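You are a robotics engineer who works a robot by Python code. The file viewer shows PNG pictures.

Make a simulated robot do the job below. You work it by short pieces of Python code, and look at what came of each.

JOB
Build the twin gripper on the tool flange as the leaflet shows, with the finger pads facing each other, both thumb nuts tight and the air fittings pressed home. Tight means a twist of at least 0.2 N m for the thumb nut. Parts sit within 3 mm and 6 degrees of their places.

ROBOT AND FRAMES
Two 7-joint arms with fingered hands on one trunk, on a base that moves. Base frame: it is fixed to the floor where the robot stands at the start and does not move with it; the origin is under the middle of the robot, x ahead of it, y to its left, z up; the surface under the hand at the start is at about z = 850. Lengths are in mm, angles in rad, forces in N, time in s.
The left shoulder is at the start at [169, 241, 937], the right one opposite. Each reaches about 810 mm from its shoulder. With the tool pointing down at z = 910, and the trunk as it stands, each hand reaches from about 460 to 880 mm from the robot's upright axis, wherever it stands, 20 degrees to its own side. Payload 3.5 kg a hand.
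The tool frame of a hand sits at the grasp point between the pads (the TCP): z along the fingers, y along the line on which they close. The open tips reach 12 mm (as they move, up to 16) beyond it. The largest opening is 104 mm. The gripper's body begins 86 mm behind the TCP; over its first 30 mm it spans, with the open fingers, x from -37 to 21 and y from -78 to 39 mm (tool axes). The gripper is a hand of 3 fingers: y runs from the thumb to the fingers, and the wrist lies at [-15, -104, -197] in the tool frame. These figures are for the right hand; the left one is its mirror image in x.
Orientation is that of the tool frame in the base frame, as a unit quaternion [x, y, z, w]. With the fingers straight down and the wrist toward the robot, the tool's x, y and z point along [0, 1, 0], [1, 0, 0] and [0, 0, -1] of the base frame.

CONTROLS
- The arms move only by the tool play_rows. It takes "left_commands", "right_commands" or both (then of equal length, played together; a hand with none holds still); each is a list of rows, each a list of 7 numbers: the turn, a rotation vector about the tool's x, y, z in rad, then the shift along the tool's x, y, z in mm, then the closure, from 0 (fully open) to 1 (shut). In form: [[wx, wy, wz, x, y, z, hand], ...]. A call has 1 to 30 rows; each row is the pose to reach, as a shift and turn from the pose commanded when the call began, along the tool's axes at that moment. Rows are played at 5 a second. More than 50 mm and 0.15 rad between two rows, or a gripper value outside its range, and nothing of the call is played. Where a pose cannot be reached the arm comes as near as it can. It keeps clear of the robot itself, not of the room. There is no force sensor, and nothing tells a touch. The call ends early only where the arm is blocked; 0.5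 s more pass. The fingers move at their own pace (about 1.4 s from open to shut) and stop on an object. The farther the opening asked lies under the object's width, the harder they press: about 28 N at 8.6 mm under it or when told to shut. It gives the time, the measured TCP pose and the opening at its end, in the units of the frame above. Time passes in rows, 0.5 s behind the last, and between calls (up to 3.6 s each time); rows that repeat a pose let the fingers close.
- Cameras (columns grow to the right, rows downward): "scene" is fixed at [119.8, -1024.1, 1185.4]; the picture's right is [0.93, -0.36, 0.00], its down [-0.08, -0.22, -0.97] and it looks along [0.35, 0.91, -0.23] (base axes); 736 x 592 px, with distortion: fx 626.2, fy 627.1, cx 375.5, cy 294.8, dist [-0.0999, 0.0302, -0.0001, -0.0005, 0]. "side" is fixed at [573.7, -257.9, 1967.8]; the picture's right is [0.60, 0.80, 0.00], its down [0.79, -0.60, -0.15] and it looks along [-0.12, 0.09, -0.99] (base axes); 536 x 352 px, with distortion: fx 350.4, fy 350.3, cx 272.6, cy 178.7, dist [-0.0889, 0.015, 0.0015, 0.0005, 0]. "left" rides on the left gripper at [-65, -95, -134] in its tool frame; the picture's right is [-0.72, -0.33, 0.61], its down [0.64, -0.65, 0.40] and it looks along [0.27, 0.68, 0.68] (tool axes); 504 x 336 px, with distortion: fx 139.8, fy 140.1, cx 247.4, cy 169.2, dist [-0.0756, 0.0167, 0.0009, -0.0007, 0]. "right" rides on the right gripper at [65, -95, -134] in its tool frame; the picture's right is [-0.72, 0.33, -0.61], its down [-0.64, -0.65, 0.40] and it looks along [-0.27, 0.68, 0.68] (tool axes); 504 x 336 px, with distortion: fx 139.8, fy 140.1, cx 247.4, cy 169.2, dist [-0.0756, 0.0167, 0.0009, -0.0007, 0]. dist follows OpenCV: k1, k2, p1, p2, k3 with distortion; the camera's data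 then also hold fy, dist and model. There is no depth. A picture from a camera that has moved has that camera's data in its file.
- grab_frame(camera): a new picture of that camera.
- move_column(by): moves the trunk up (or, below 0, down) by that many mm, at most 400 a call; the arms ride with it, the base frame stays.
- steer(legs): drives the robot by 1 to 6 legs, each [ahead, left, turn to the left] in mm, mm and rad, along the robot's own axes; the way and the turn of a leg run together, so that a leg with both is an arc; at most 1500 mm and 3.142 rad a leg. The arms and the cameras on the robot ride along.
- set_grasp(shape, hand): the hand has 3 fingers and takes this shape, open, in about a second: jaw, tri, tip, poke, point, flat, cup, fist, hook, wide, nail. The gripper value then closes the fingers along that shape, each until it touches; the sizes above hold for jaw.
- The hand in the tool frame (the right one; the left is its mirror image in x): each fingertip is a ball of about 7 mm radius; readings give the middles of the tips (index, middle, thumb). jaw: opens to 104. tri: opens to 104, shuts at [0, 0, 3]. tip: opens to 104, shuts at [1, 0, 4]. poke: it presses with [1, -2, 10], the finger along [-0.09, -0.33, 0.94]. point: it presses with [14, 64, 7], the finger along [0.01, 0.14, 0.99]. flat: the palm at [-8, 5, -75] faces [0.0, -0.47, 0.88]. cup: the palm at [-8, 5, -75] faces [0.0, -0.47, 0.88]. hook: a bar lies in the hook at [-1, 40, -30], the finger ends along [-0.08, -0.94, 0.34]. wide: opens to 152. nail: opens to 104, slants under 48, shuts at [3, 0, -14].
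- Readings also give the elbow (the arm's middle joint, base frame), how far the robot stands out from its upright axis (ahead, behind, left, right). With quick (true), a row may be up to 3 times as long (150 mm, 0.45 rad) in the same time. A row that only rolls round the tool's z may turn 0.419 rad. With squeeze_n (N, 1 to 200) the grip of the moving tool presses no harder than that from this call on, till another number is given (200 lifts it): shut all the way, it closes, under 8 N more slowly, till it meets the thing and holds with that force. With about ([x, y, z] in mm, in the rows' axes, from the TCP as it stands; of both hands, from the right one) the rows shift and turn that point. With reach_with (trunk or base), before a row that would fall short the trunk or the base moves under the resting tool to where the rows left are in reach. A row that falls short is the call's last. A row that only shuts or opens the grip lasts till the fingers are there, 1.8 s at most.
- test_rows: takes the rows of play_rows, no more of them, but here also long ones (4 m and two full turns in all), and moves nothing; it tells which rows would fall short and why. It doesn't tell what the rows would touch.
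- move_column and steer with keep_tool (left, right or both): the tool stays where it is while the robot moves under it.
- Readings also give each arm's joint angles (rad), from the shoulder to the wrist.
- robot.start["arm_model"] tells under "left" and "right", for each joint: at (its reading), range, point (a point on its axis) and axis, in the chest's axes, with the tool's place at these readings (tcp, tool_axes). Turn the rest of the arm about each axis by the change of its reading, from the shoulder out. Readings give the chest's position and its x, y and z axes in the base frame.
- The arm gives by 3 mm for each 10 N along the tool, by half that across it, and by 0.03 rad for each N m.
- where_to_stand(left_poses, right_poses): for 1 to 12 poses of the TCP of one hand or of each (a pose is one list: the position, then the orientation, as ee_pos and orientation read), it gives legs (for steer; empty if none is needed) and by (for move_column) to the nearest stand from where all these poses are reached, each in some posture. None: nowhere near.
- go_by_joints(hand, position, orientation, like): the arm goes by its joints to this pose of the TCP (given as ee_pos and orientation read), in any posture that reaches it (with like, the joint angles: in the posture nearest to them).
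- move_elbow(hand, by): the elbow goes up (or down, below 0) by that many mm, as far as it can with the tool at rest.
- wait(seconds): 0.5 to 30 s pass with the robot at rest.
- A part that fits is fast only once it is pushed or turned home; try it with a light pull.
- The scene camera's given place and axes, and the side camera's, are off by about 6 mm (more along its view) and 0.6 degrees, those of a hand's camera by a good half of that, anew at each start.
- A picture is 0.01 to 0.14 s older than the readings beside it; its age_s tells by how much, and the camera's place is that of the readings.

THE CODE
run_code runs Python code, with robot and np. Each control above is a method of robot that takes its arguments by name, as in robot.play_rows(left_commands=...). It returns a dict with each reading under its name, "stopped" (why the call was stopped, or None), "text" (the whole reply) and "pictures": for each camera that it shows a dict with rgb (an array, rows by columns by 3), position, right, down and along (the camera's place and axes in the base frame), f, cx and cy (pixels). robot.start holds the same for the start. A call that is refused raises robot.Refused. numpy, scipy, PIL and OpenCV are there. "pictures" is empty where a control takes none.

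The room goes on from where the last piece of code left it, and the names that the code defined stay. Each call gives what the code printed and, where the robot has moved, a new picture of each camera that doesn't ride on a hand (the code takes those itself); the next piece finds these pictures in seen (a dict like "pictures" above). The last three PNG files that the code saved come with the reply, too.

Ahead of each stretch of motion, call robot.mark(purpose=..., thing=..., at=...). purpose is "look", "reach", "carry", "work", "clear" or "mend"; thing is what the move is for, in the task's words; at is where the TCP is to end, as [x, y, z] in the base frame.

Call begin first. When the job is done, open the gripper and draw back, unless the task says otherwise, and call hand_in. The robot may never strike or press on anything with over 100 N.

Request:
begin()

```text
The code runs in /workdir/runs/start0.
time: 0.0
left_ee_pos: [569.7, 105.3, 1222.1]
left_orientation: [0.707, 0.707, 0.001, 0.0]
left_finger_gap: 103.6
left_shape: jaw
left_fingertips: [[-6.4, 58.3, 2.9], [10.4, 59.6, 4.3], [-0.9, -59.1, 2.1]]
left_joint angles: [2.936, -0.03, -1.127, 0.417, 1.285, -2.007, 0.449]
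left_elbow: [339.1, 205.1, 1186.7]
right_ee_pos: [490.3, -284.3, 1133.8]
right_orientation: [0.708, 0.706, -0.001, 0.0]
right_finger_gap: 103.7
right_shape: jaw
right_fingertips: [[6.6, 57.9, 3.5], [-10.8, 59.1, 4.3], [0.2, -58.9, 2.0]]
right_joint angles: [2.899, 0.857, -1.318, 1.557, 1.744, -2.011, 0.759]
right_elbow: [300.7, -448.0, 1111.8]
trunk travel left (down, up): [-40.0, 714.0]
robot x, y, heading: [3.5, -4.5, 0.002]
stands out: [646.0, 240.0, 301.0, 521.0]
chest position: [150.7, 0.7, 945.5]
chest axes: [[0.9079, 0.0, -0.4193], [0.0, 1.0, 0.0], [0.4193, 0.0, 0.9079]]
at 0 s; pictures: scene, side
```

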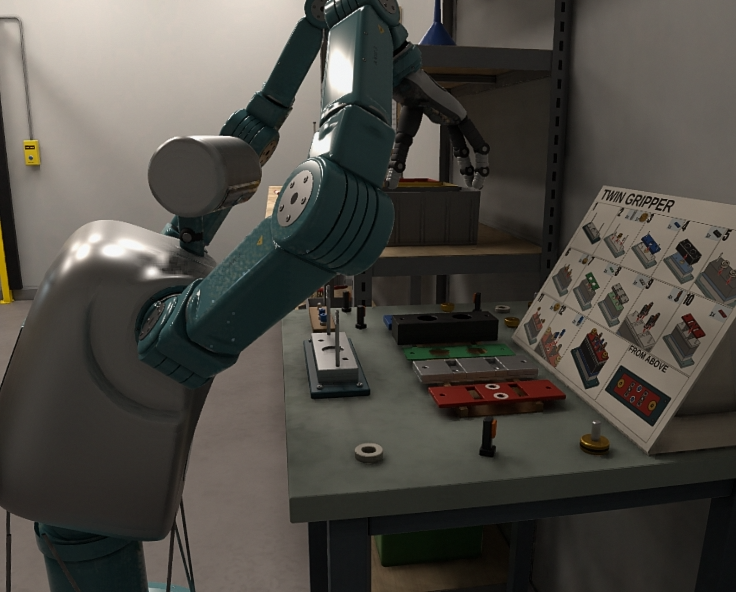

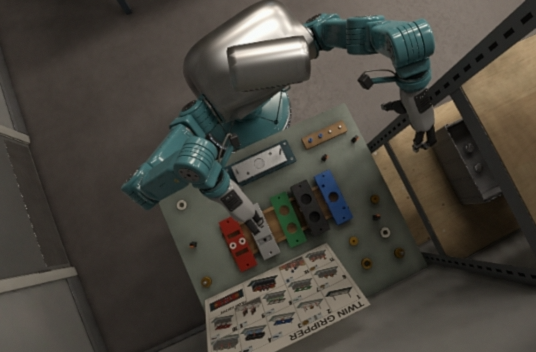

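```python
from PIL import Image
import cv2, json
print(robot.start.keys())
def save(p,name,scale=1,crop=None):
    im=Image.fromarray(p['rgb'] if isinstance(p,dict) else p)
    if crop: im=im.crop(crop)
    if scale!=1: im=im.resize((int(im.width*scale),int(im.height*scale)),Image.LANCZOS)
    im.save(name)
r=robot.grab_frame(camera='left'); print(r.keys()); pl=r['pictures']['left']
r=robot.grab_frame(camera='right'); pr=r['pictures']['right']
print({k:v for k,v in pr.items() if k!='rgb'})
print({k:v for k,v in pl.items() if k!='rgb'})
save(pl,'l.png',3); save(pr,'r.png',3)
ps=robot.start['pictures']['scene']
save(ps,'s.png',4,(490,170,736,470))
print(robot.start['arm_model'])
```

```text
dict_keys(['stopped', 'text', 'time', 'left_ee_pos', 'left_orientation', 'left_finger_gap', 'left_shape', 'left_fingertips', 'left_joint angles', 'left_elbow', 'right_ee_pos', 'right_orientation', 'right_finger_gap', 'right_shape', 'right_fingertips', 'right_joint angles', 'right_elbow', 'trunk travel left (down, up)', 'robot x, y, heading', 'stands out', 'chest position', 'chest axes', 'pictures', 'arm_model'])
dict_keys(['stopped', 'text', 'taken', 'pictures'])
{'position': array([ 396.4, -218.6, 1266.7]), 'right': array([ 0.3263, -0.72  ,  0.6126]), 'down': array([-0.6531, -0.6402, -0.4045]), 'along': array([ 0.6834, -0.2681, -0.679 ]), 'f': 139.8, 'cx': 247.4, 'cy': 169.2, 'fy': 140.1, 'dist': array([-0.0756,  0.0167,  0.0009, -0.0007,  0.    ]), 'model': 'radial', 'age_s': 0.029}
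{'position': array([ 474.9,   39. , 1355.9]), 'right': array([-0.3259, -0.7193, -0.6135]), 'down': array([-0.6531,  0.6406, -0.404 ]), 'along': array([ 0.6836,  0.2691, -0.6785]), 'f': 139.8, 'cx': 247.4, 'cy': 169.2, 'fy': 140.1, 'dist': array([-0.0756,  0.0167,  0.0009, -0.0007,  0.    ]), 'model': 'radial', 'age_s': 0.04}
{'left': {'at': [2.93529, -0.02967, -1.12766, 0.41748, 1.28509, -2.00678, 0.4482], 'range': [[-1.15192, 2.96706], [-0.40143, 2.56563], [-2.56563, 2.56563], [0.03491, 2.51327], [-2.86234, 2.86234], [-2.00713, 2.00713], [-3.00197, 3.00197]], 'point': [[20.0, 173.5, 0.0], [20.0, 240.5, 0.0], [38.5, 237.8, 88.5], [69.5, 205.6, 296.8], [84.4, 194.0, 388.5], [87.2, 119.5, 562.6], [135.7, 119.6, 536.5]], 'axis': [[0.0, -1.0, 0.0], [-0.9788, 0.0, 0.2048], [-0.2047, 0.0297, -0.9784], [0.8817, -0.4285, -0.1975], [-0.0148, 0.3933, -0.9193], [-0.204, -0.9013, -0.3822], [-0.881, -0.0012, 0.4731]], 'slides': [False, False, False, False, False, False, False], 'tcp': [264.7, 104.7, 427.2], 'tool_axes': [[-0.0011, 1.0, 0.0005], [0.908, 0.0008, 0.4189], [0.4189, 0.0009, -0.908]]}, 'right': {'at': [2.89829, 0.85748, -1.3179, 1.55701, 1.74341, -2.0101, 0.75852], 'range': [[-1.15192, 2.96706], [-0.40143, 2.56563], [-2.56563, 2.56563], [0.03491, 2.51327], [-2.86234, 2.86234], [-2.00713, 2.00713], [-3.00197, 3.00197]], 'point': [[20.0, -173.5, 0.0], [20.0, -240.5, 0.0], [34.3, -308.9, 57.5], [65.6, -450.4, 213.7], [64.5, -416.8, 301.1], [52.3, -298.9, 448.7], [100.7, -298.9, 422.7]], 'axis': [[0.0, -1.0, 0.0], [0.9706, 0.0, -0.2409], [0.1576, -0.7561, 0.6351], [-0.9853, -0.1638, 0.0495], [-0.0644, 0.6231, 0.7795], [0.3254, -0.7254, 0.6066], [0.8812, 0.0, -0.4727]], 'slides': [False, False, False, False, False, False, False], 'tcp': [229.8, -283.8, 313.4], 'tool_axes': [[-0.0003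, 1.0, -0.0007], [0.9078, 0.0006, 0.4193], [0.4193, -0.0005, -0.9078]]}}
at 0 s; pictures: l.png, r.png, s.png
```

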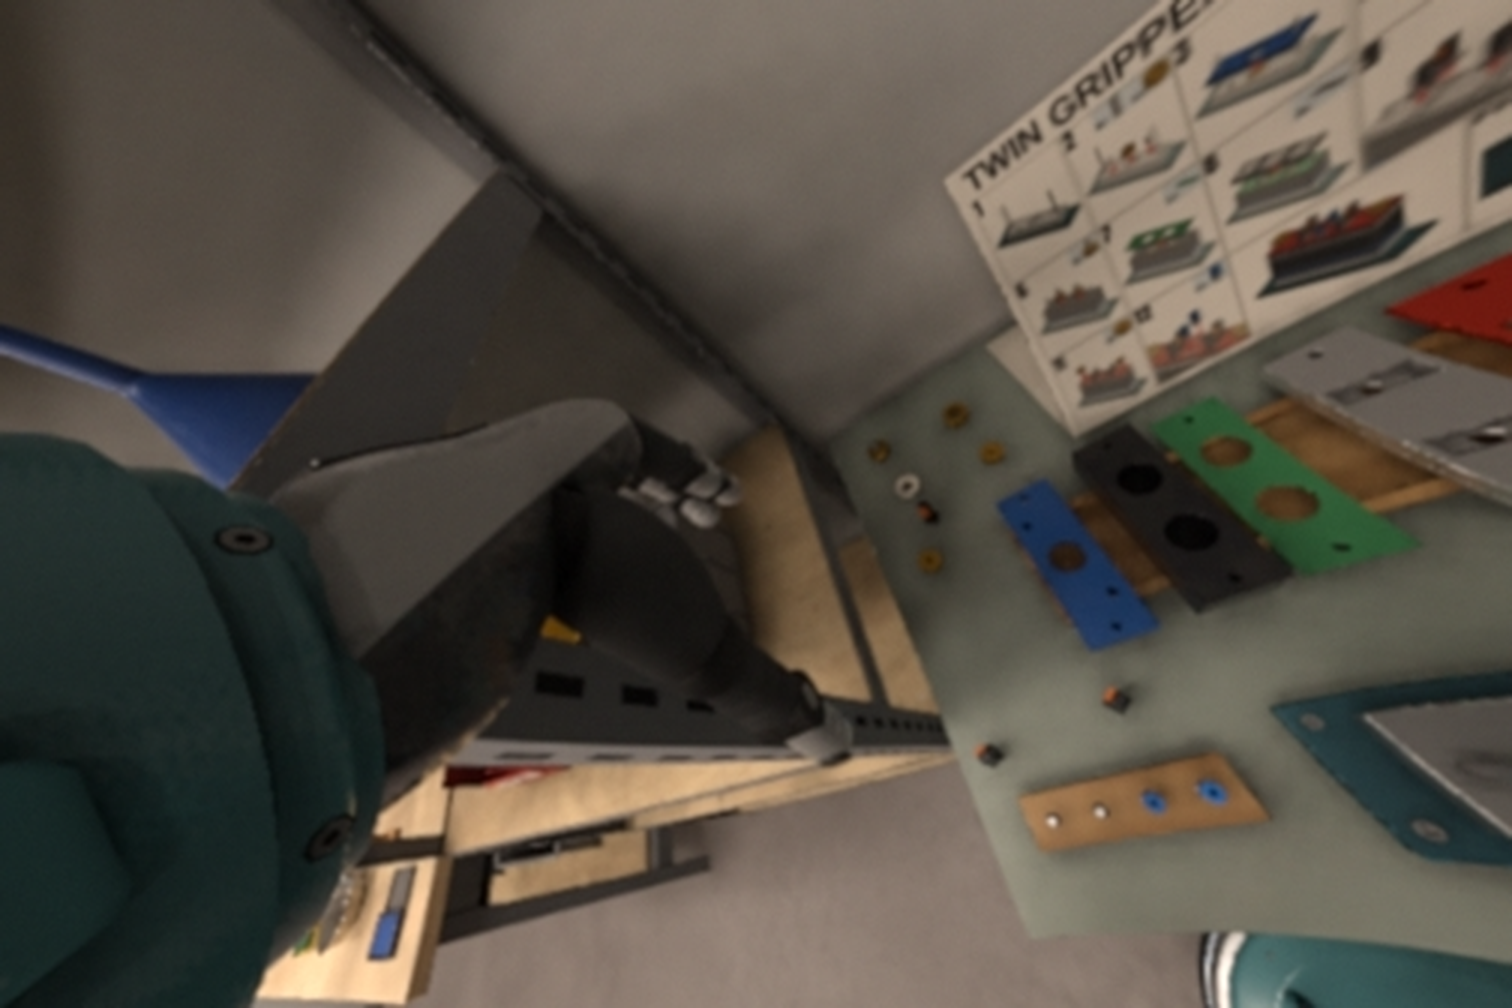

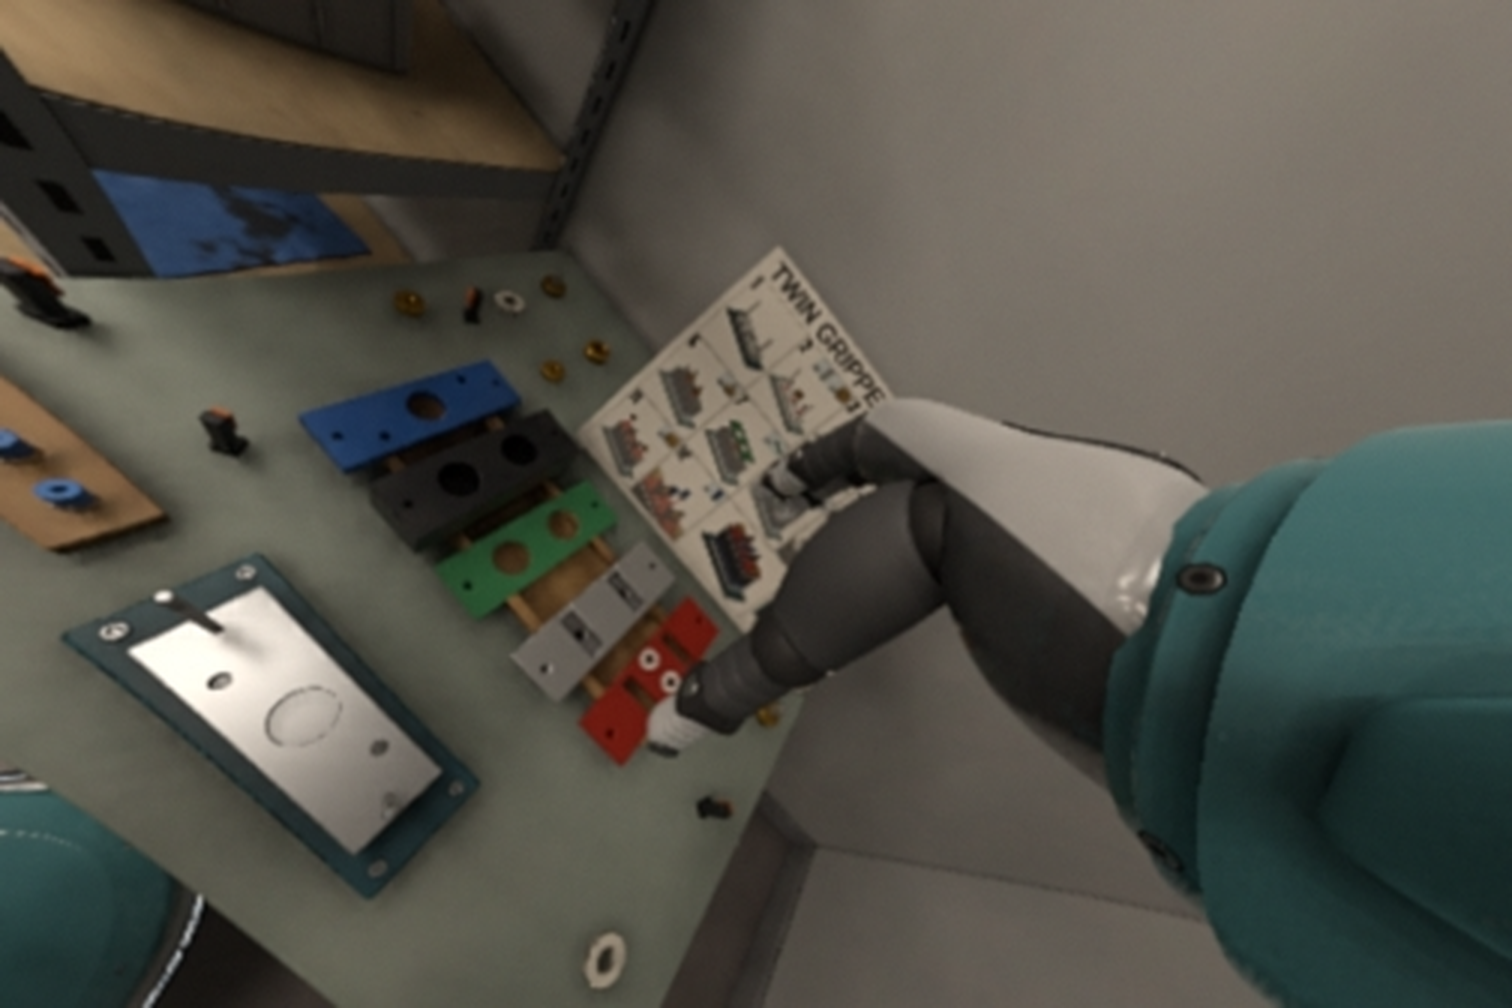

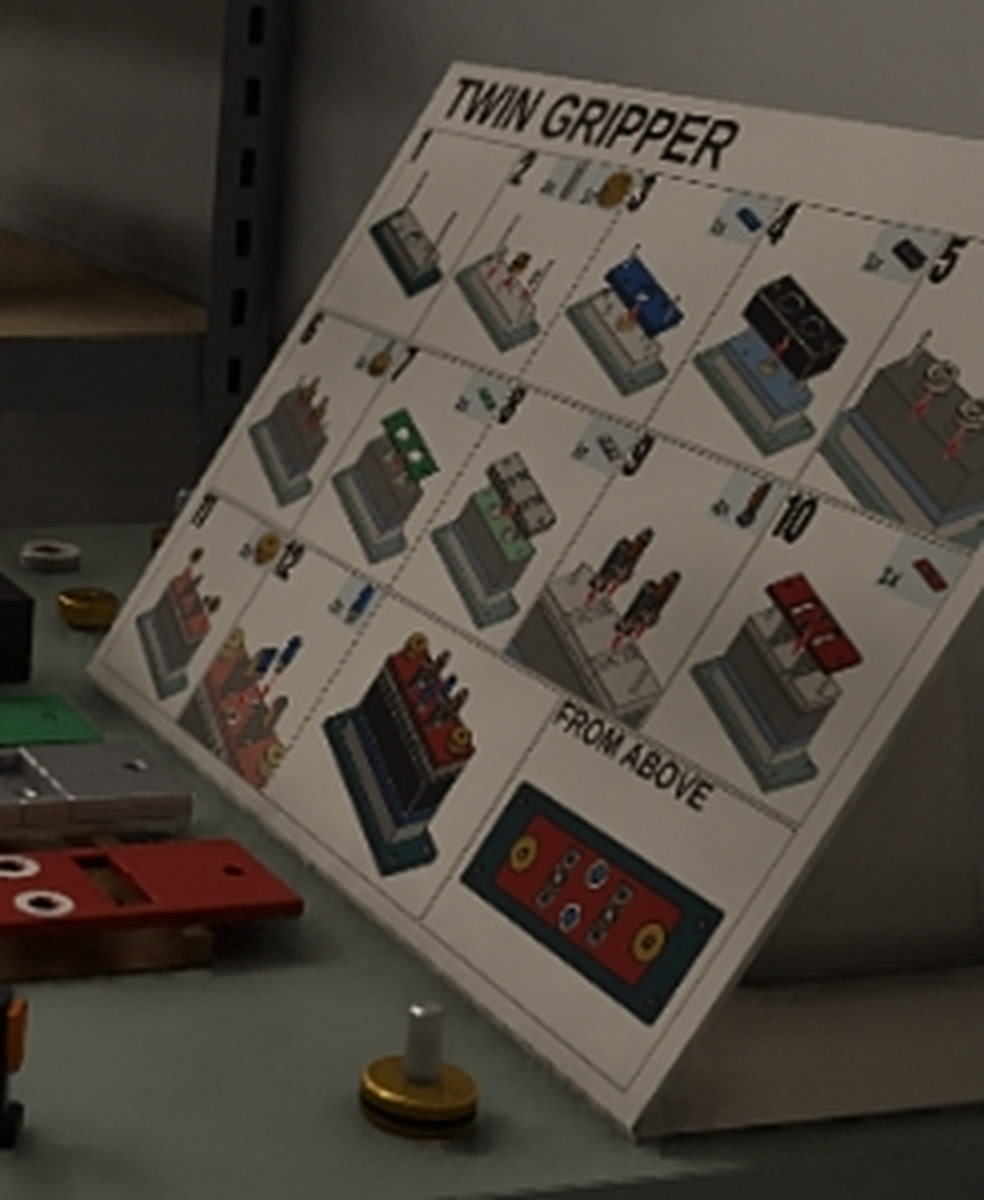

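```python
from scipy.spatial.transform import Rotation as Rot
ps=robot.start['pictures']['scene']; pd=robot.start['pictures']['side']
print({k:v for k,v in ps.items() if k!='rgb'})
print({k:v for k,v in pd.items() if k!='rgb'})
def K(p): return np.array([[p['f'],0,p['cx']],[0,p.get('fy',p['f']),p['cy']],[0,0,1.]])
def Rc(p): return np.array([p['right'],p['down'],p['along']],float)
def proj(p,X):
    X=np.atleast_2d(np.array(X,float)); c=(X-p['position'])@Rc(p).T
    x=c[:,0]/c[:,2]; y=c[:,1]/c[:,2]; k1,k2,p1,p2,k3=p['dist']; r2=x*x+y*y
    f=1+k1*r2+k2*r2*r2+k3*r2**3
    xd=x*f+2*p1*x*y+p2*(r2+2*x*x); yd=y*f+p1*(r2+2*y*y)+2*p2*x*y
    return np.stack([xd*p['f']+p['cx'],yd*p['fy']+p['cy']],1)
def ray(p,uv):
    u=cv2.undistortPointsIter(np.array(uv,float).reshape(-1,1,2),K(p),np.array(p['dist'],float),None,None,(3,100,1e-9)).reshape(-1,2)
    d=np.c_[u,np.ones(len(u))]@Rc(p); return d/np.linalg.norm(d,axis=1)[:,None]
def onz(p,uv,z):
    d=ray(p,uv); return p['position']+d*((z-p['position'][2])/d[:,2])[:,None]
def tri(obs):
    A=np.zeros((3,3));b=np.zeros(3);L=[]
    for p,uv in obs:
        d=ray(p,uv)[0]; M=np.eye(3)-np.outer(d,d); A+=M; b+=M@p['position']; L.append((M,p['position']))
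    X=np.linalg.solve(A,b); return X,[round(float(np.linalg.norm(M@(X-o))),1) for M,o in L]
a=robot.grab_frame(camera='scene')['pictures']['scene']; b=robot.grab_frame(camera='scene')['pictures']['scene']
print(np.abs(a['rgb'].astype(int)-b['rgb']).mean(),np.abs(a['rgb'].astype(int)-ps['rgb']).mean())
save(pd,'d.png',5,(150,90,440,352))
save(ps,'s.png',4.5,(290,270,630,480))
```

```text
{'position': array([  119.8, -1024.1,  1185.4]), 'right': array([ 0.9335, -0.3586,  0.    ]), 'down': array([-0.0843, -0.2194, -0.972 ]), 'along': array([ 0.3485,  0.9074, -0.235 ]), 'f': 626.2, 'cx': 375.5, 'cy': 294.8, 'fy': 627.1, 'dist': array([-0.0999,  0.0302, -0.0001, -0.0005,  0.    ]), 'model': 'radial', 'age_s': 0.065}
{'position': array([ 573.7, -257.9, 1967.8]), 'right': array([0.6037, 0.7972, 0.    ]), 'down': array([ 0.7885, -0.5971, -0.1475]), 'along': array([-0.1176,  0.0891, -0.9891]), 'f': 350.4, 'cx': 272.6, 'cy': 178.7, 'fy': 350.3, 'dist': array([-0.0889,  0.015 ,  0.0015,  0.0005,  0.    ]), 'model': 'radial', 'age_s': 0.123}
0.7996903153153153 0.7998792780552292
at 0 s; pictures: d.png, s.png
```

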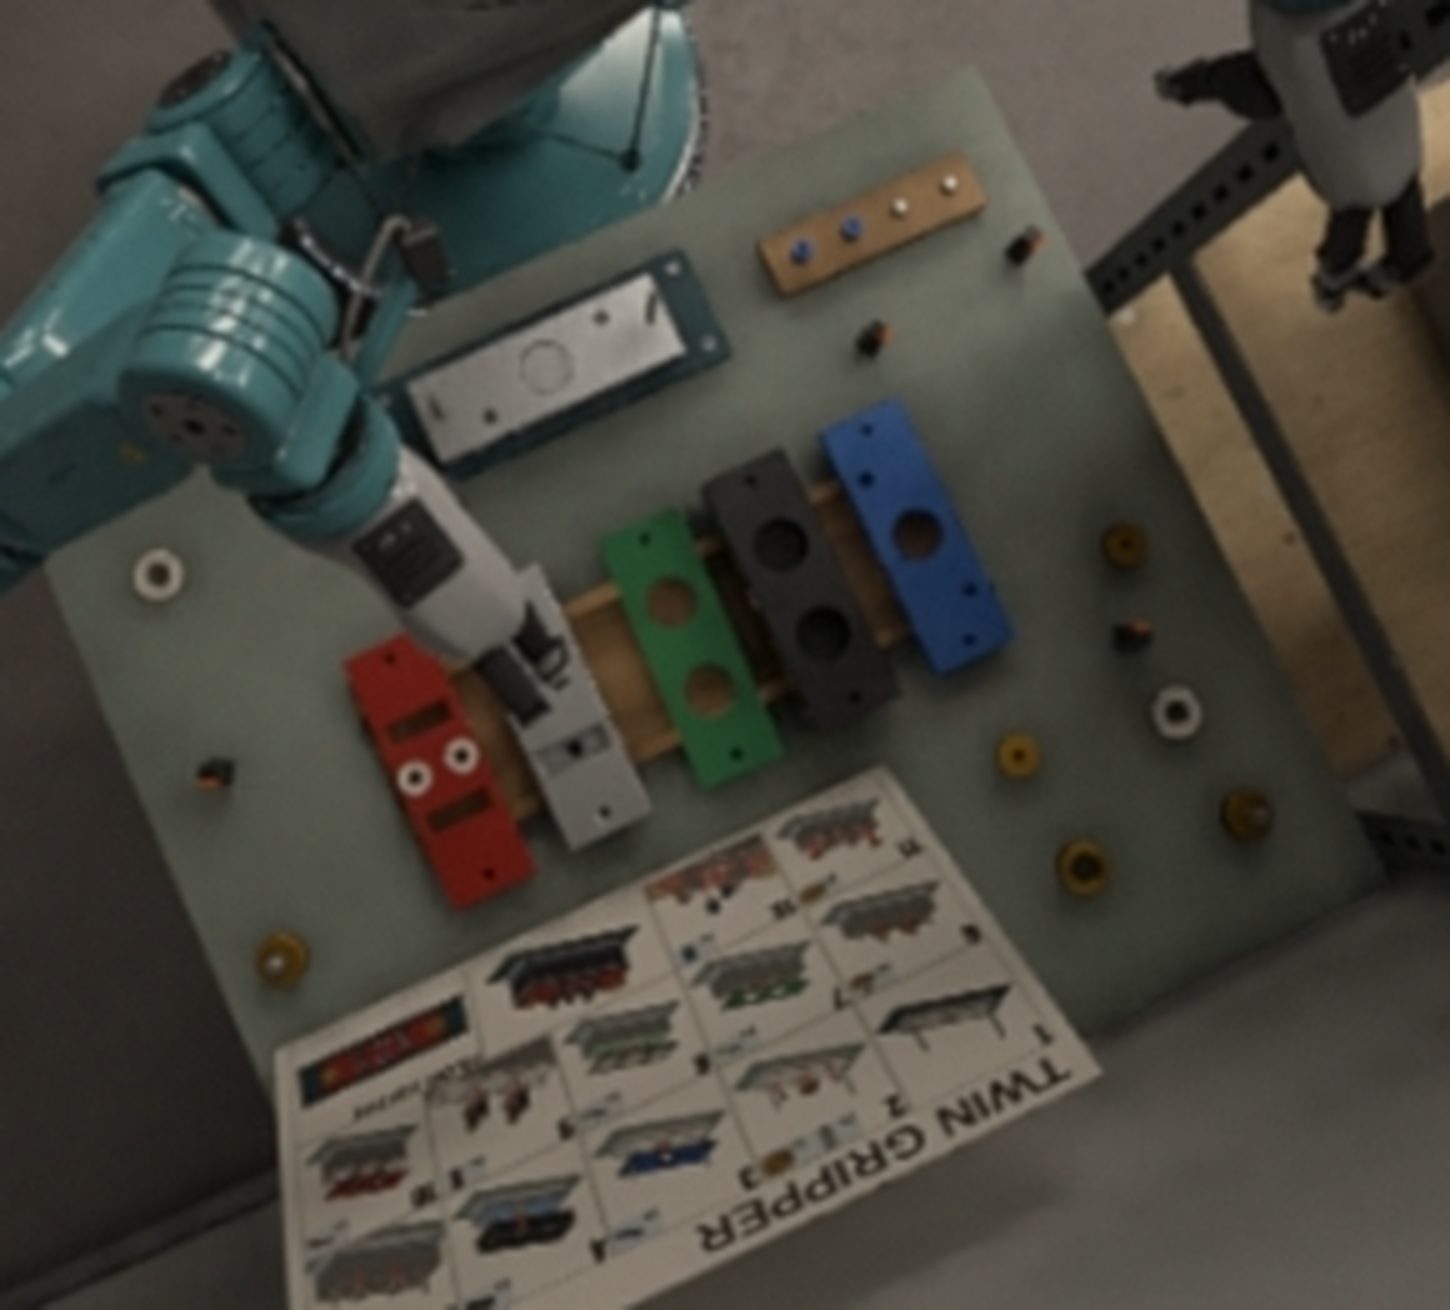

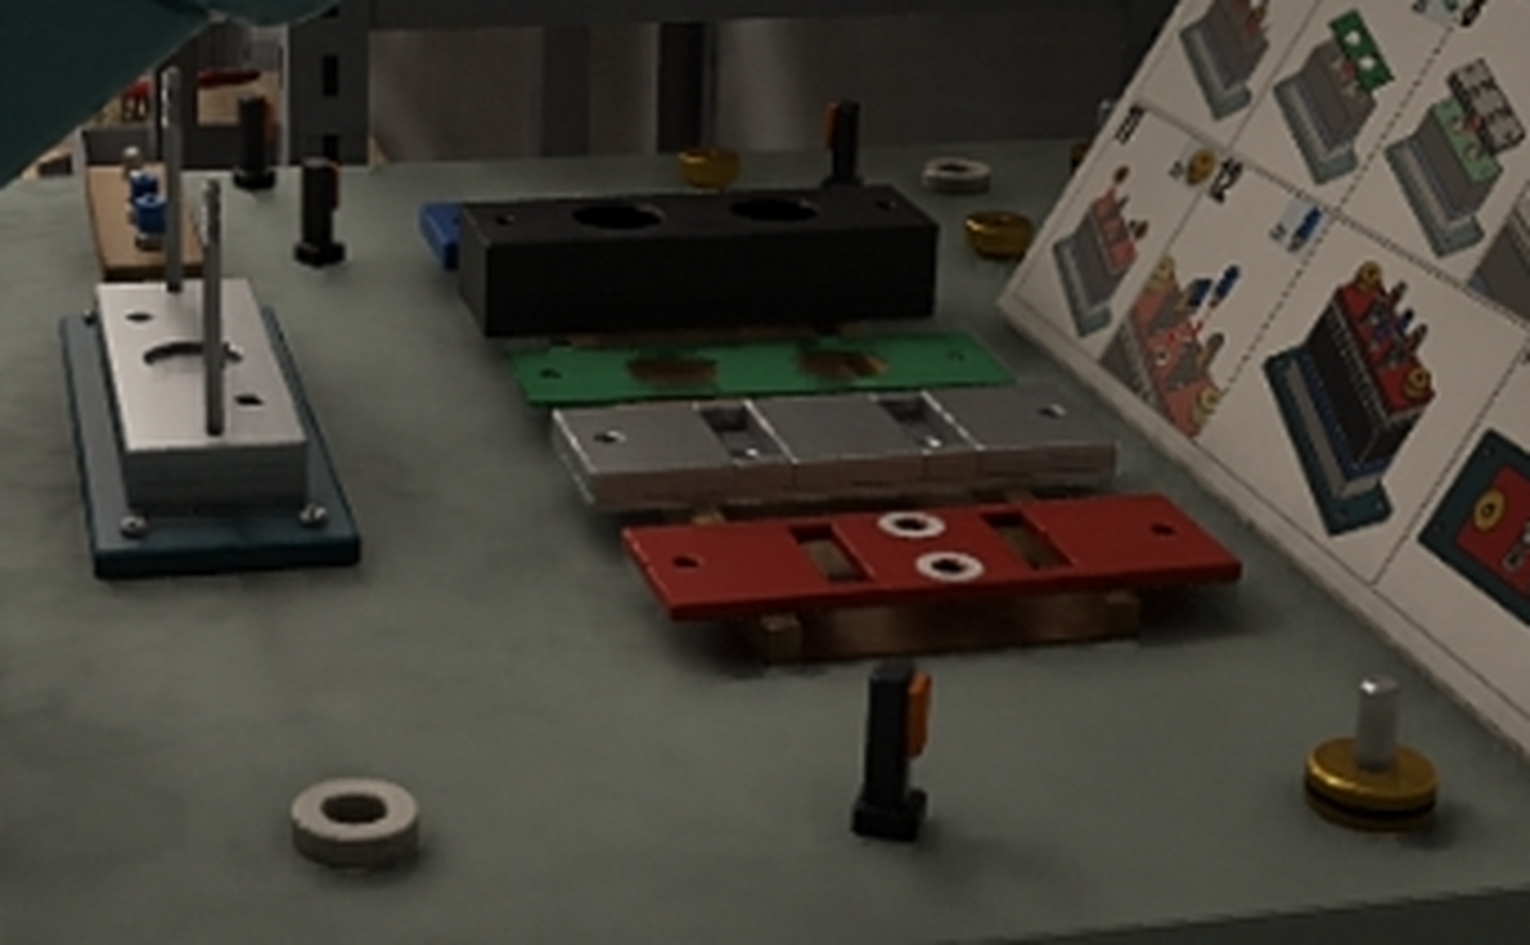

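```python
def grab(cam,n=6):
    ps_=[robot.grab_frame(camera=cam)['pictures'][cam] for i in range(n)]
    p=dict(ps_[-1]); p['f32']=np.mean([q['rgb'].astype(np.float32) for q in ps_],0); p['rgb']=np.clip(p['f32']+.5,0,255).astype(np.uint8); return p
S0=grab('scene',16); D0=grab('side',16); L0=grab('left',10); R0=grab('right',10)
def rect(p,O,U,V,w,h,s,gain=1.0,gamma=1.0):
    uu,vv=np.meshgrid(np.arange(int(w*s))/s,np.arange(int(h*s))/s)
    X=np.array(O)+uu.reshape(-1,1)*np.array(U)+vv.reshape(-1,1)*np.array(V)
    m=proj(p,X).reshape(uu.shape+(2,)).astype(np.float32)
    im=cv2.remap(p.get('f32',p['rgb'].astype(np.float32)),m[...,0],m[...,1],cv2.INTER_CUBIC)
    return np.clip(255*np.clip(im*gain/255,0,1)**gamma,0,255).astype(np.uint8)
# leaflet corners
TL,e=tri([(S0,(490+454/4,170+62/4)),(D0,(150+1100/5,90+1072/5))]);print(TL,e)
BL,e=tri([(S0,(490+87/4,170+672/4)),(D0,(150+884/5,90+766/5))]);print(BL,e)
BR,e=tri([(S0,(490+636/4,170+1135/4)),(D0,(150+275/5,90+1052/5))]);print(BR,e)
U=(BR-BL)/np.linalg.norm(BR-BL); V=(BL-TL); H=np.linalg.norm(V); V/=H; W=np.linalg.norm(BR-BL); print(W,H,U,V,U@V)
im=rect(S0,TL,U,V,W,H,4,1.6); Image.fromarray(im).save('leaf.png')
```

```text
[ 852.24232298 -180.61180805 1120.00759068] [2.1, 2.1]
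[ 707.78384095 -146.81463883  859.6757755 ] [1.4, 1.4]
[ 620.69599756 -556.08779472  855.22669084] [3.2, 3.2]
418.45979849405063 299.6383748347007 [-0.2081152  -0.97804653 -0.01063205] [-0.48210942  0.11279319 -0.86882001] -0.0007453599822432834
at 0 s; pictures: leaf.png
```

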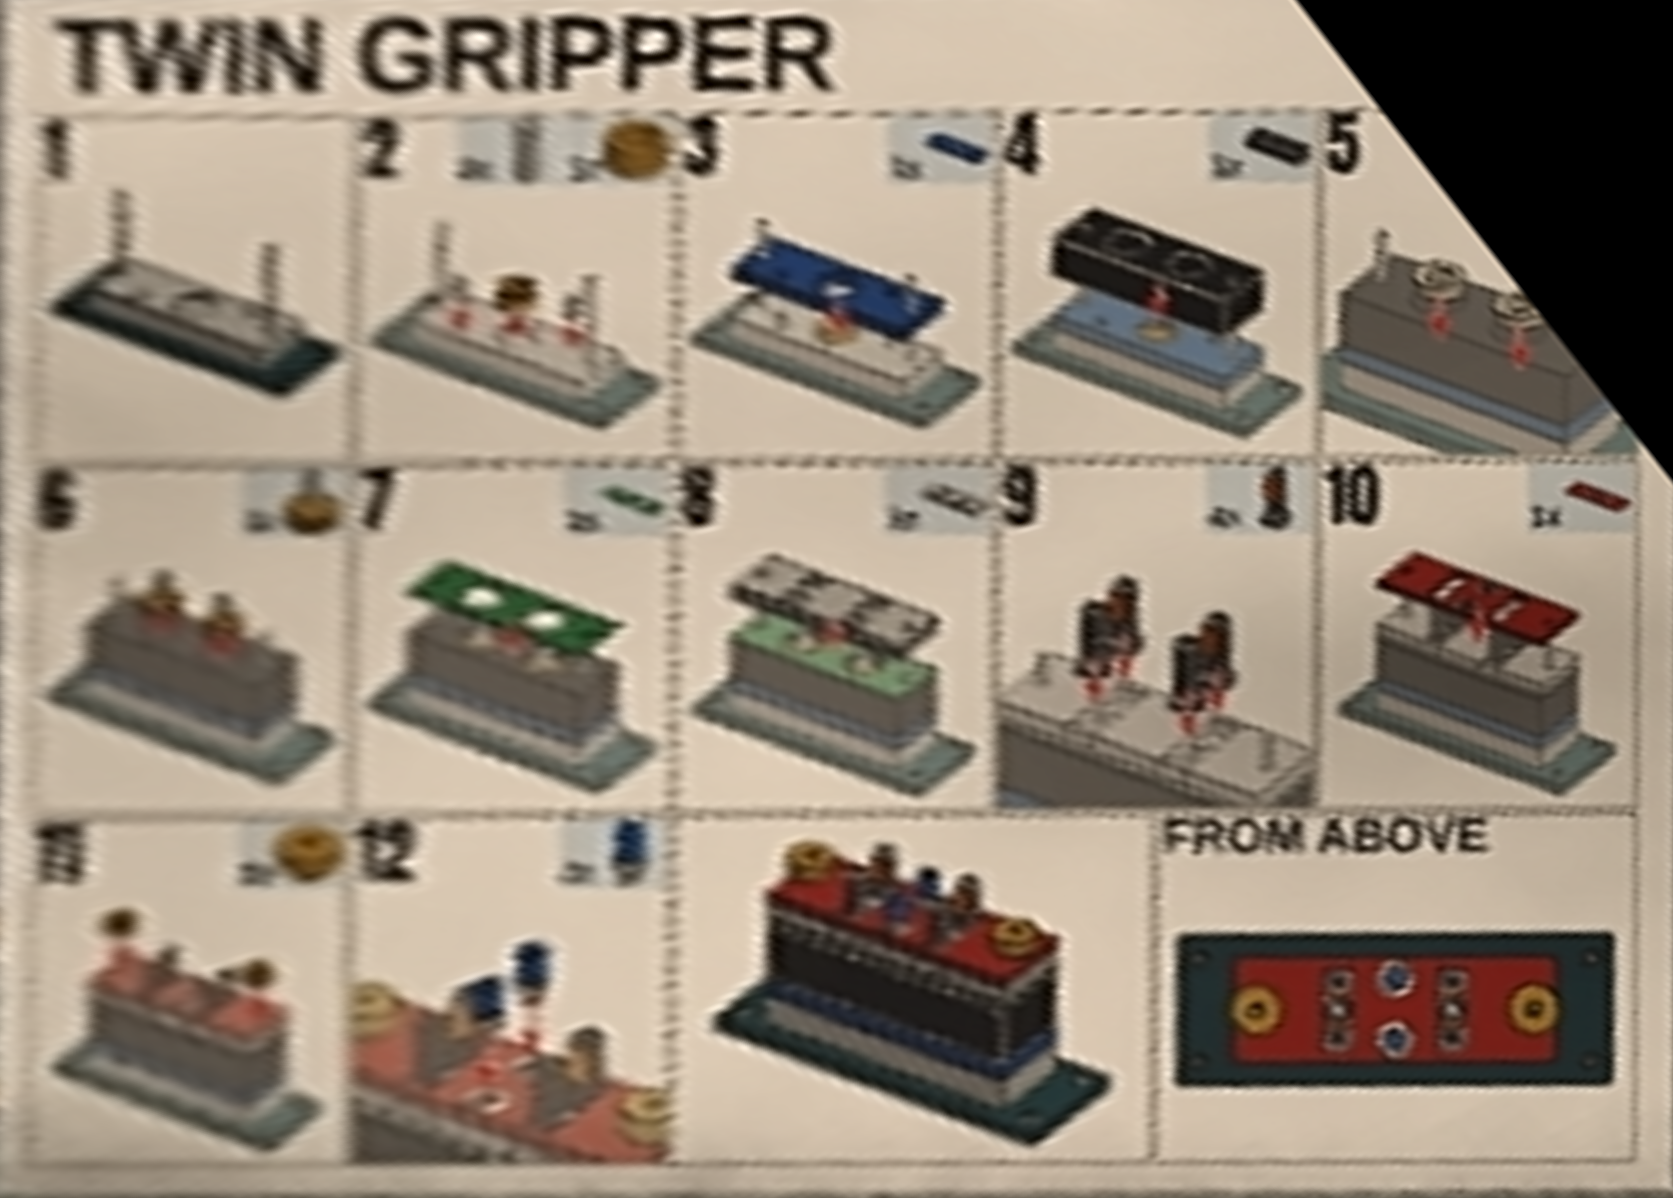

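```python
def top(p,z,x0,x1,y0,y1,s,gain=1.5,grid=50,gamma=0.85):
    # image: right = -y, down = -x
    im=rect(p,[x1,y1,z],[0,-1,0],[-1,0,0],y1-y0,x1-x0,s,gain,gamma).copy()
    if grid:
        for x in np.arange(np.ceil(x0/grid)*grid,x1,grid):
            v=int((x1-x)*s); cv2.line(im,(0,v),(12,v),(255,255,0),1); cv2.putText(im,str(int(x)),(14,v+4),0,0.45,(255,255,0),1)
            for y in np.arange(np.ceil(y0/grid)*grid,y1,grid):
                cv2.drawMarker(im,(int((y1-y)*s),v),(255,255,0),cv2.MARKER_CROSS,5,1)
        for y in np.arange(np.ceil(y0/grid)*grid,y1,grid):
            u=int((y1-y)*s); cv2.line(im,(u,0),(u,12),(255,255,0),1); cv2.putText(im,str(int(y)),(u-15,26),0,0.45,(255,255,0),1)
    return im
Image.fromarray(top(D0,860,280,880,-600,100,2.2)).save('t1.png')
Image.fromarray(top(R0,860,280,880,-600,100,2.2)).save('t2.png')
Image.fromarray(top(L0,860,280,880,-600,100,2.2)).save('t3.png')
```

```text
at 0 s; pictures: t1.png, t2.png, t3.png
```

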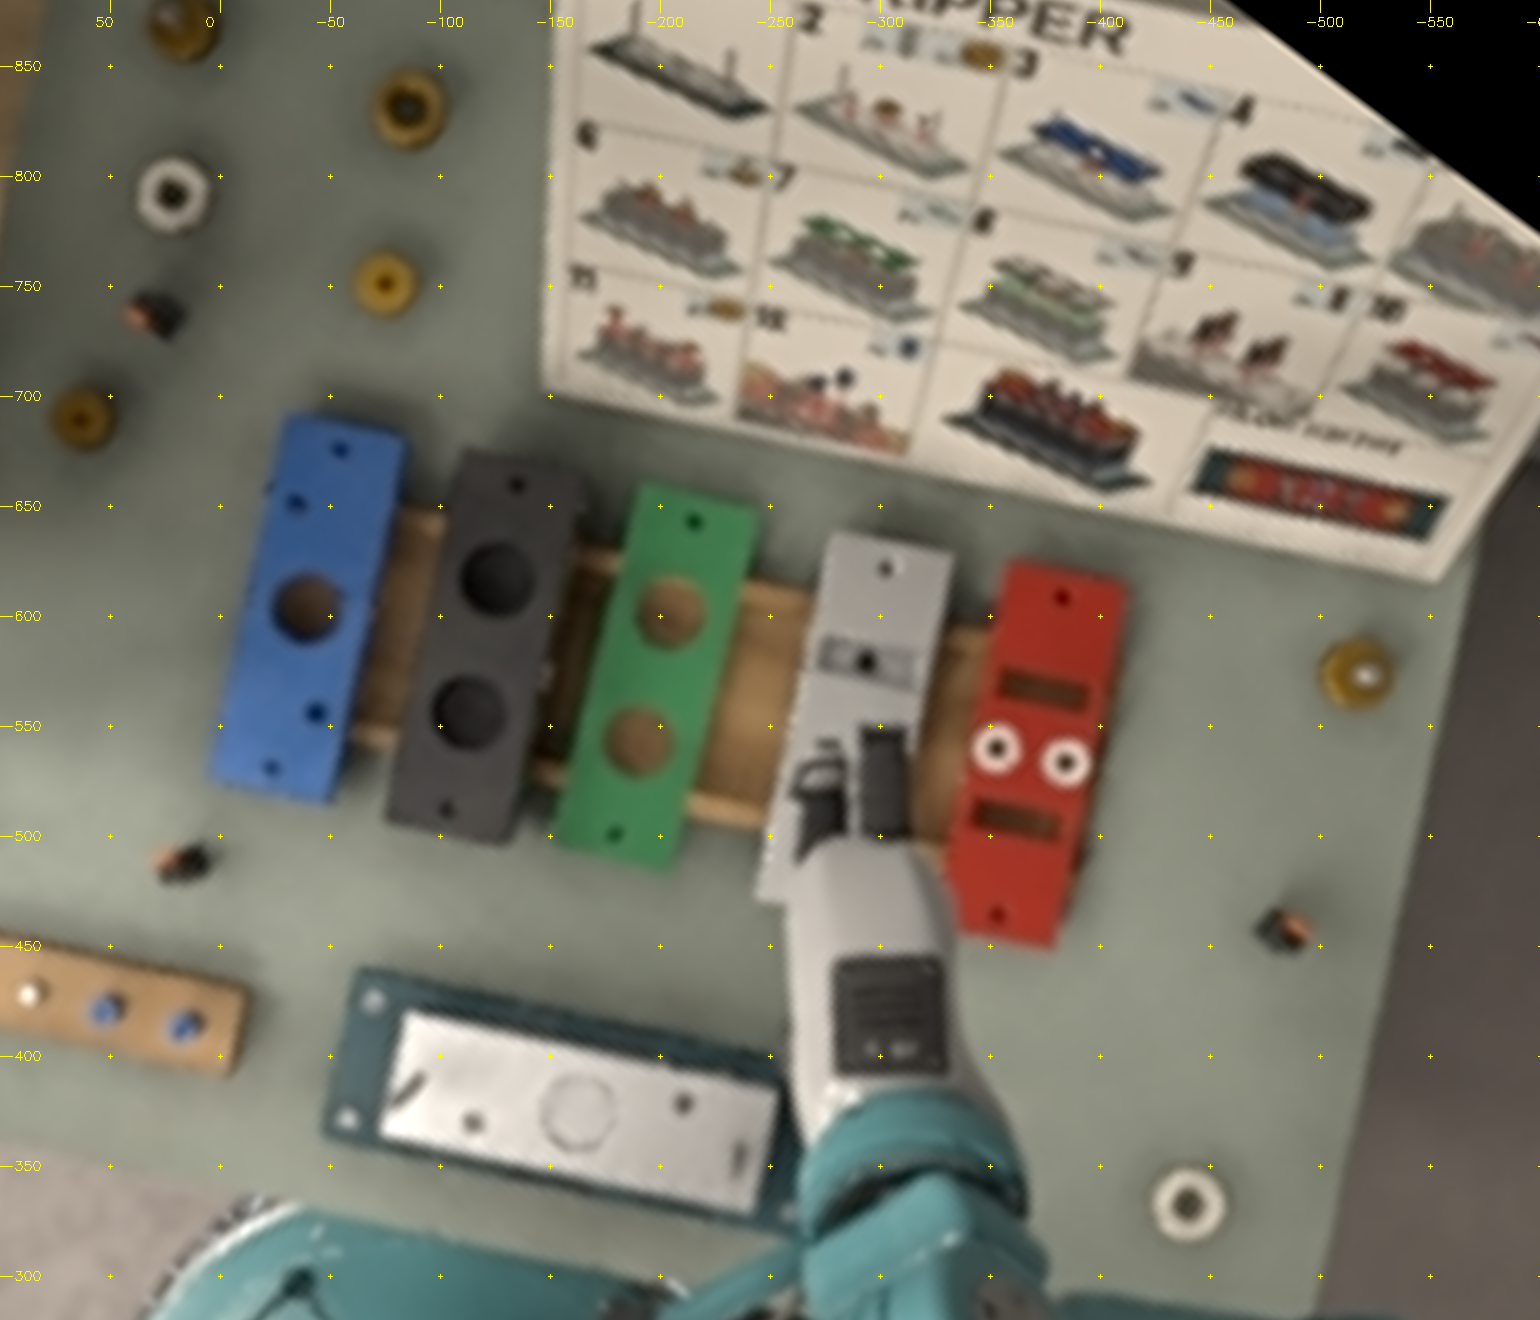

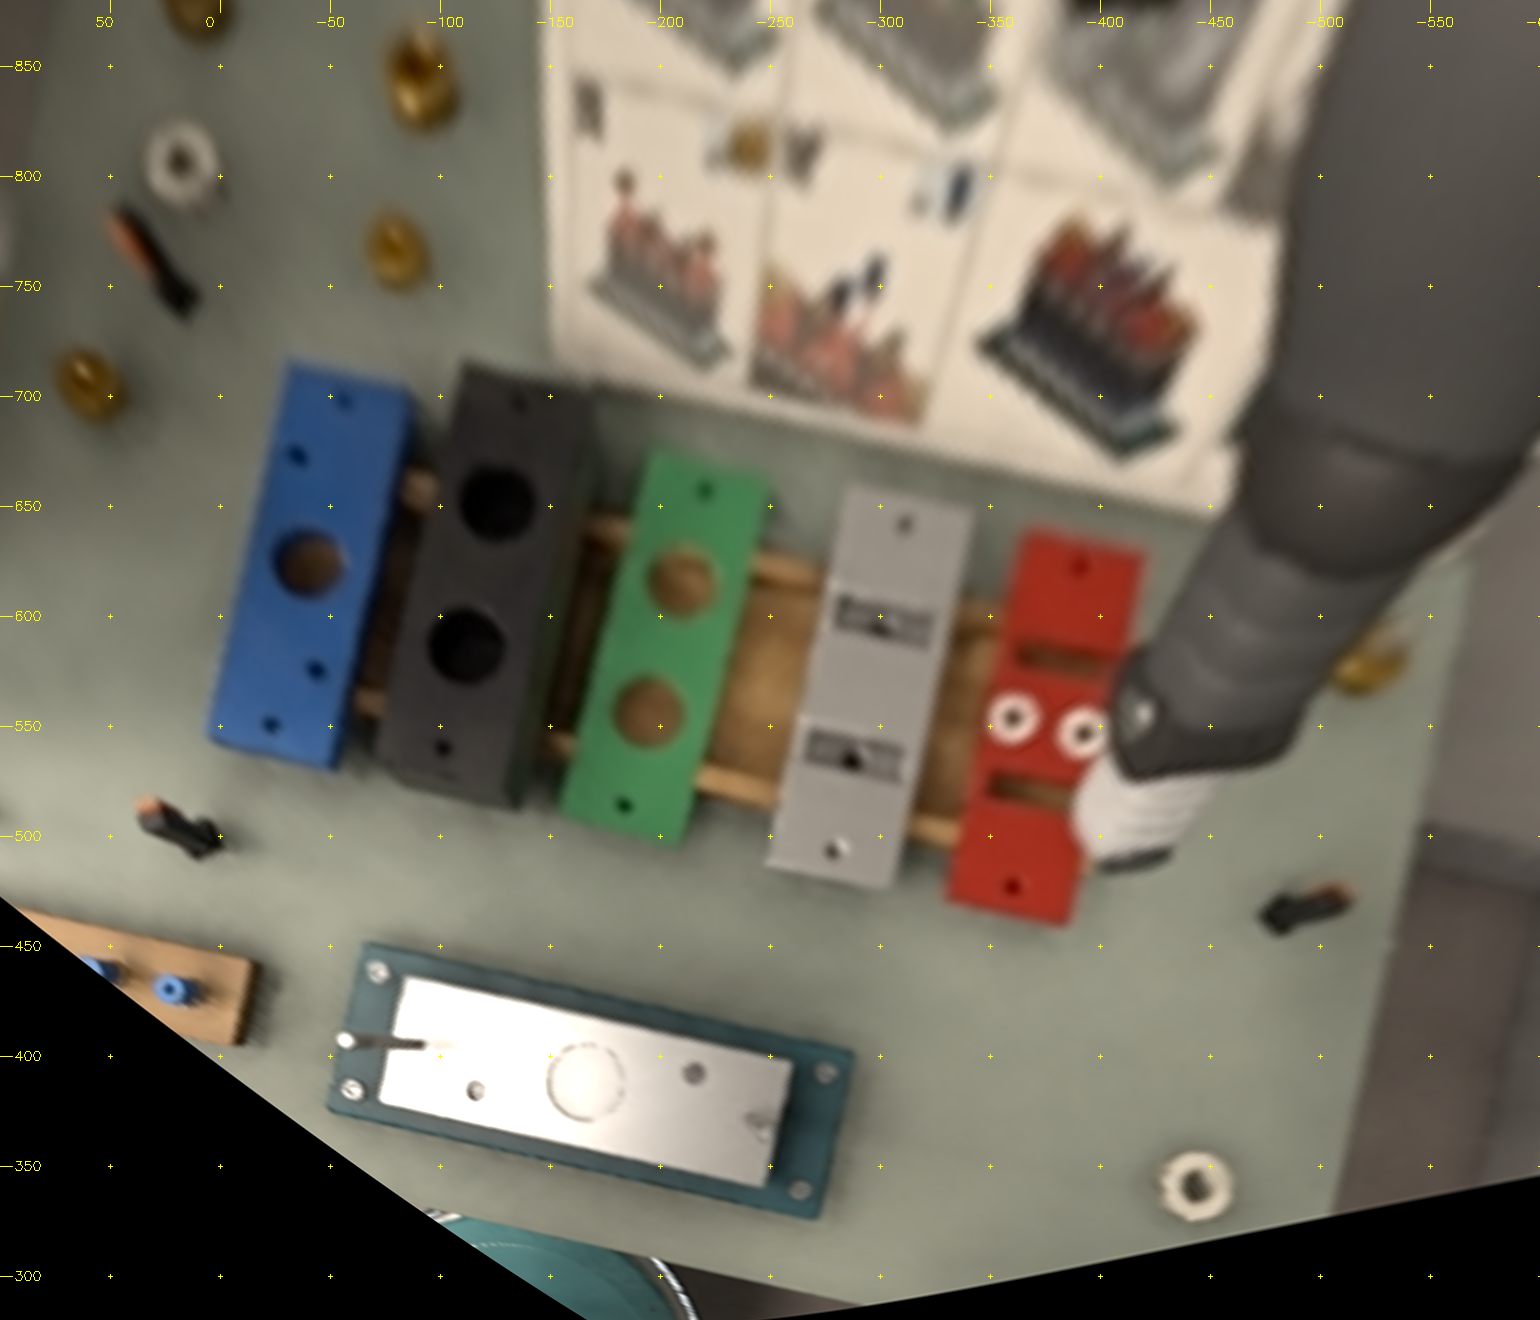

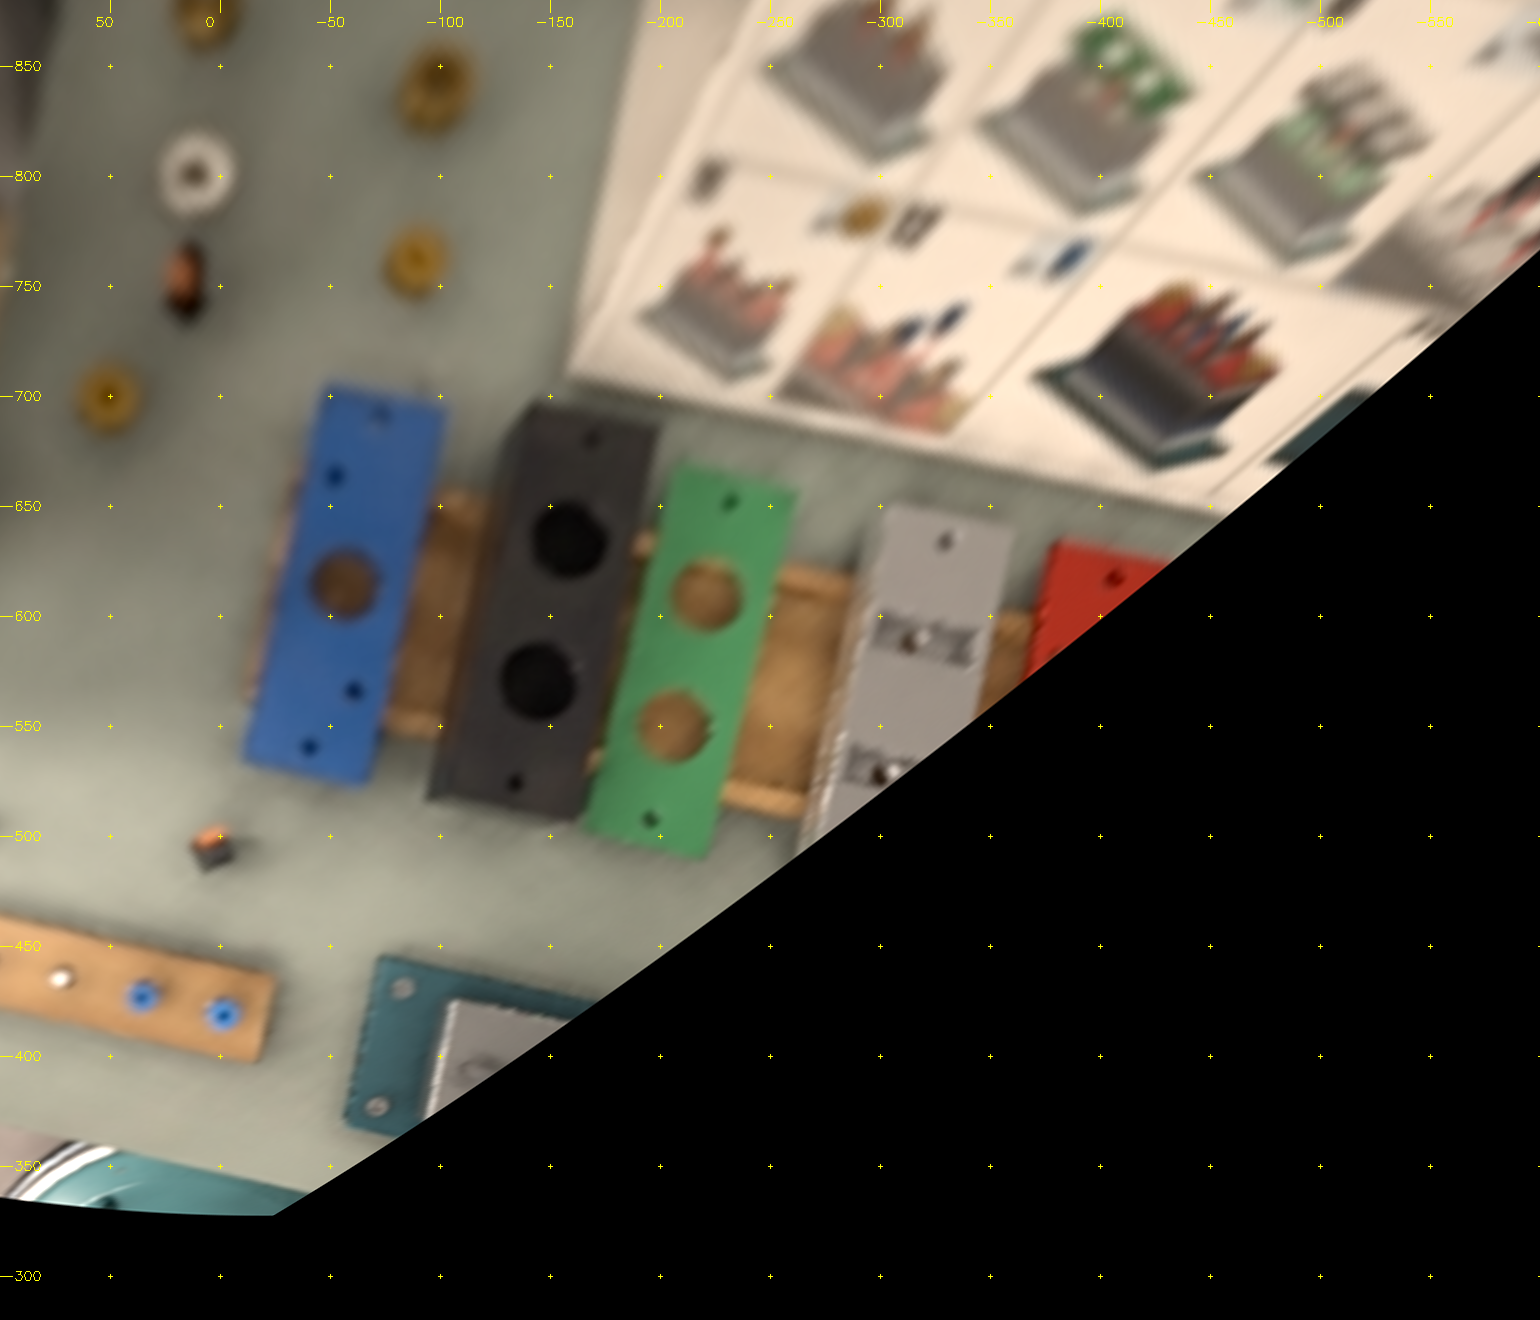

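```python
import time
def Rdown(yaw):  # yaw = heading of tool y in base frame
    c,s=np.cos(yaw),np.sin(yaw)
    return np.array([[-s,c,0],[c,s,0],[0,0,-1.]]).T
def pose(p,yaw): return list(map(float,p))+list(map(float,Rot.from_matrix(Rdown(yaw)).as_quat()))
B=-0.215
d=np.pi/2
P={'flange':pose([380,-165,890],B),'flangeHi':pose([380,-165,1030],B),'flange90':pose([380,-165,950],B+d),'blue':pose([610,-45,870],B+d),'red':pose([545,-375,870],B+d),
'ring':pose([833,-88,860],0),'piston1':pose([868,12,870],0),'piston2':pose([573,-518,870],0),'wr':pose([335,-442,860],0),'pin':pose([440,125,870],0),'nut':pose([695,58,860],0)}
for k,v in P.items():
    print(k,robot.where_to_stand(right_poses=[v])['text'])
r=robot.where_to_stand(right_poses=list(P.values()));print(r)
```

```text
flange legs: [[-75.0, 0.0, 0.0]]
by: 0.0
flangeHi legs: []
by: 0.0
flange90 legs: []
by: 0.0
blue legs: []
by: 0.0
red legs: []
by: 0.0
ring legs: [[75.0, 75.0, 0.0], [0.0, 0.0, 0.262]]
by: 0.0
piston1 legs: [[75.0, 75.0, 0.0], [0.0, 0.0, 0.524]]
by: 0.0
piston2 legs: []
by: 0.0
wr legs: []
by: 0.0
pin legs: []
by: 0.0
nut legs: [[0.0, 0.0, 0.262]]
by: 0.0
{'stopped': None, 'text': 'legs: None\nby: None', 'legs': None, 'by': None, 'pictures': {}}
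at 0 s; pictures: scene, side
```

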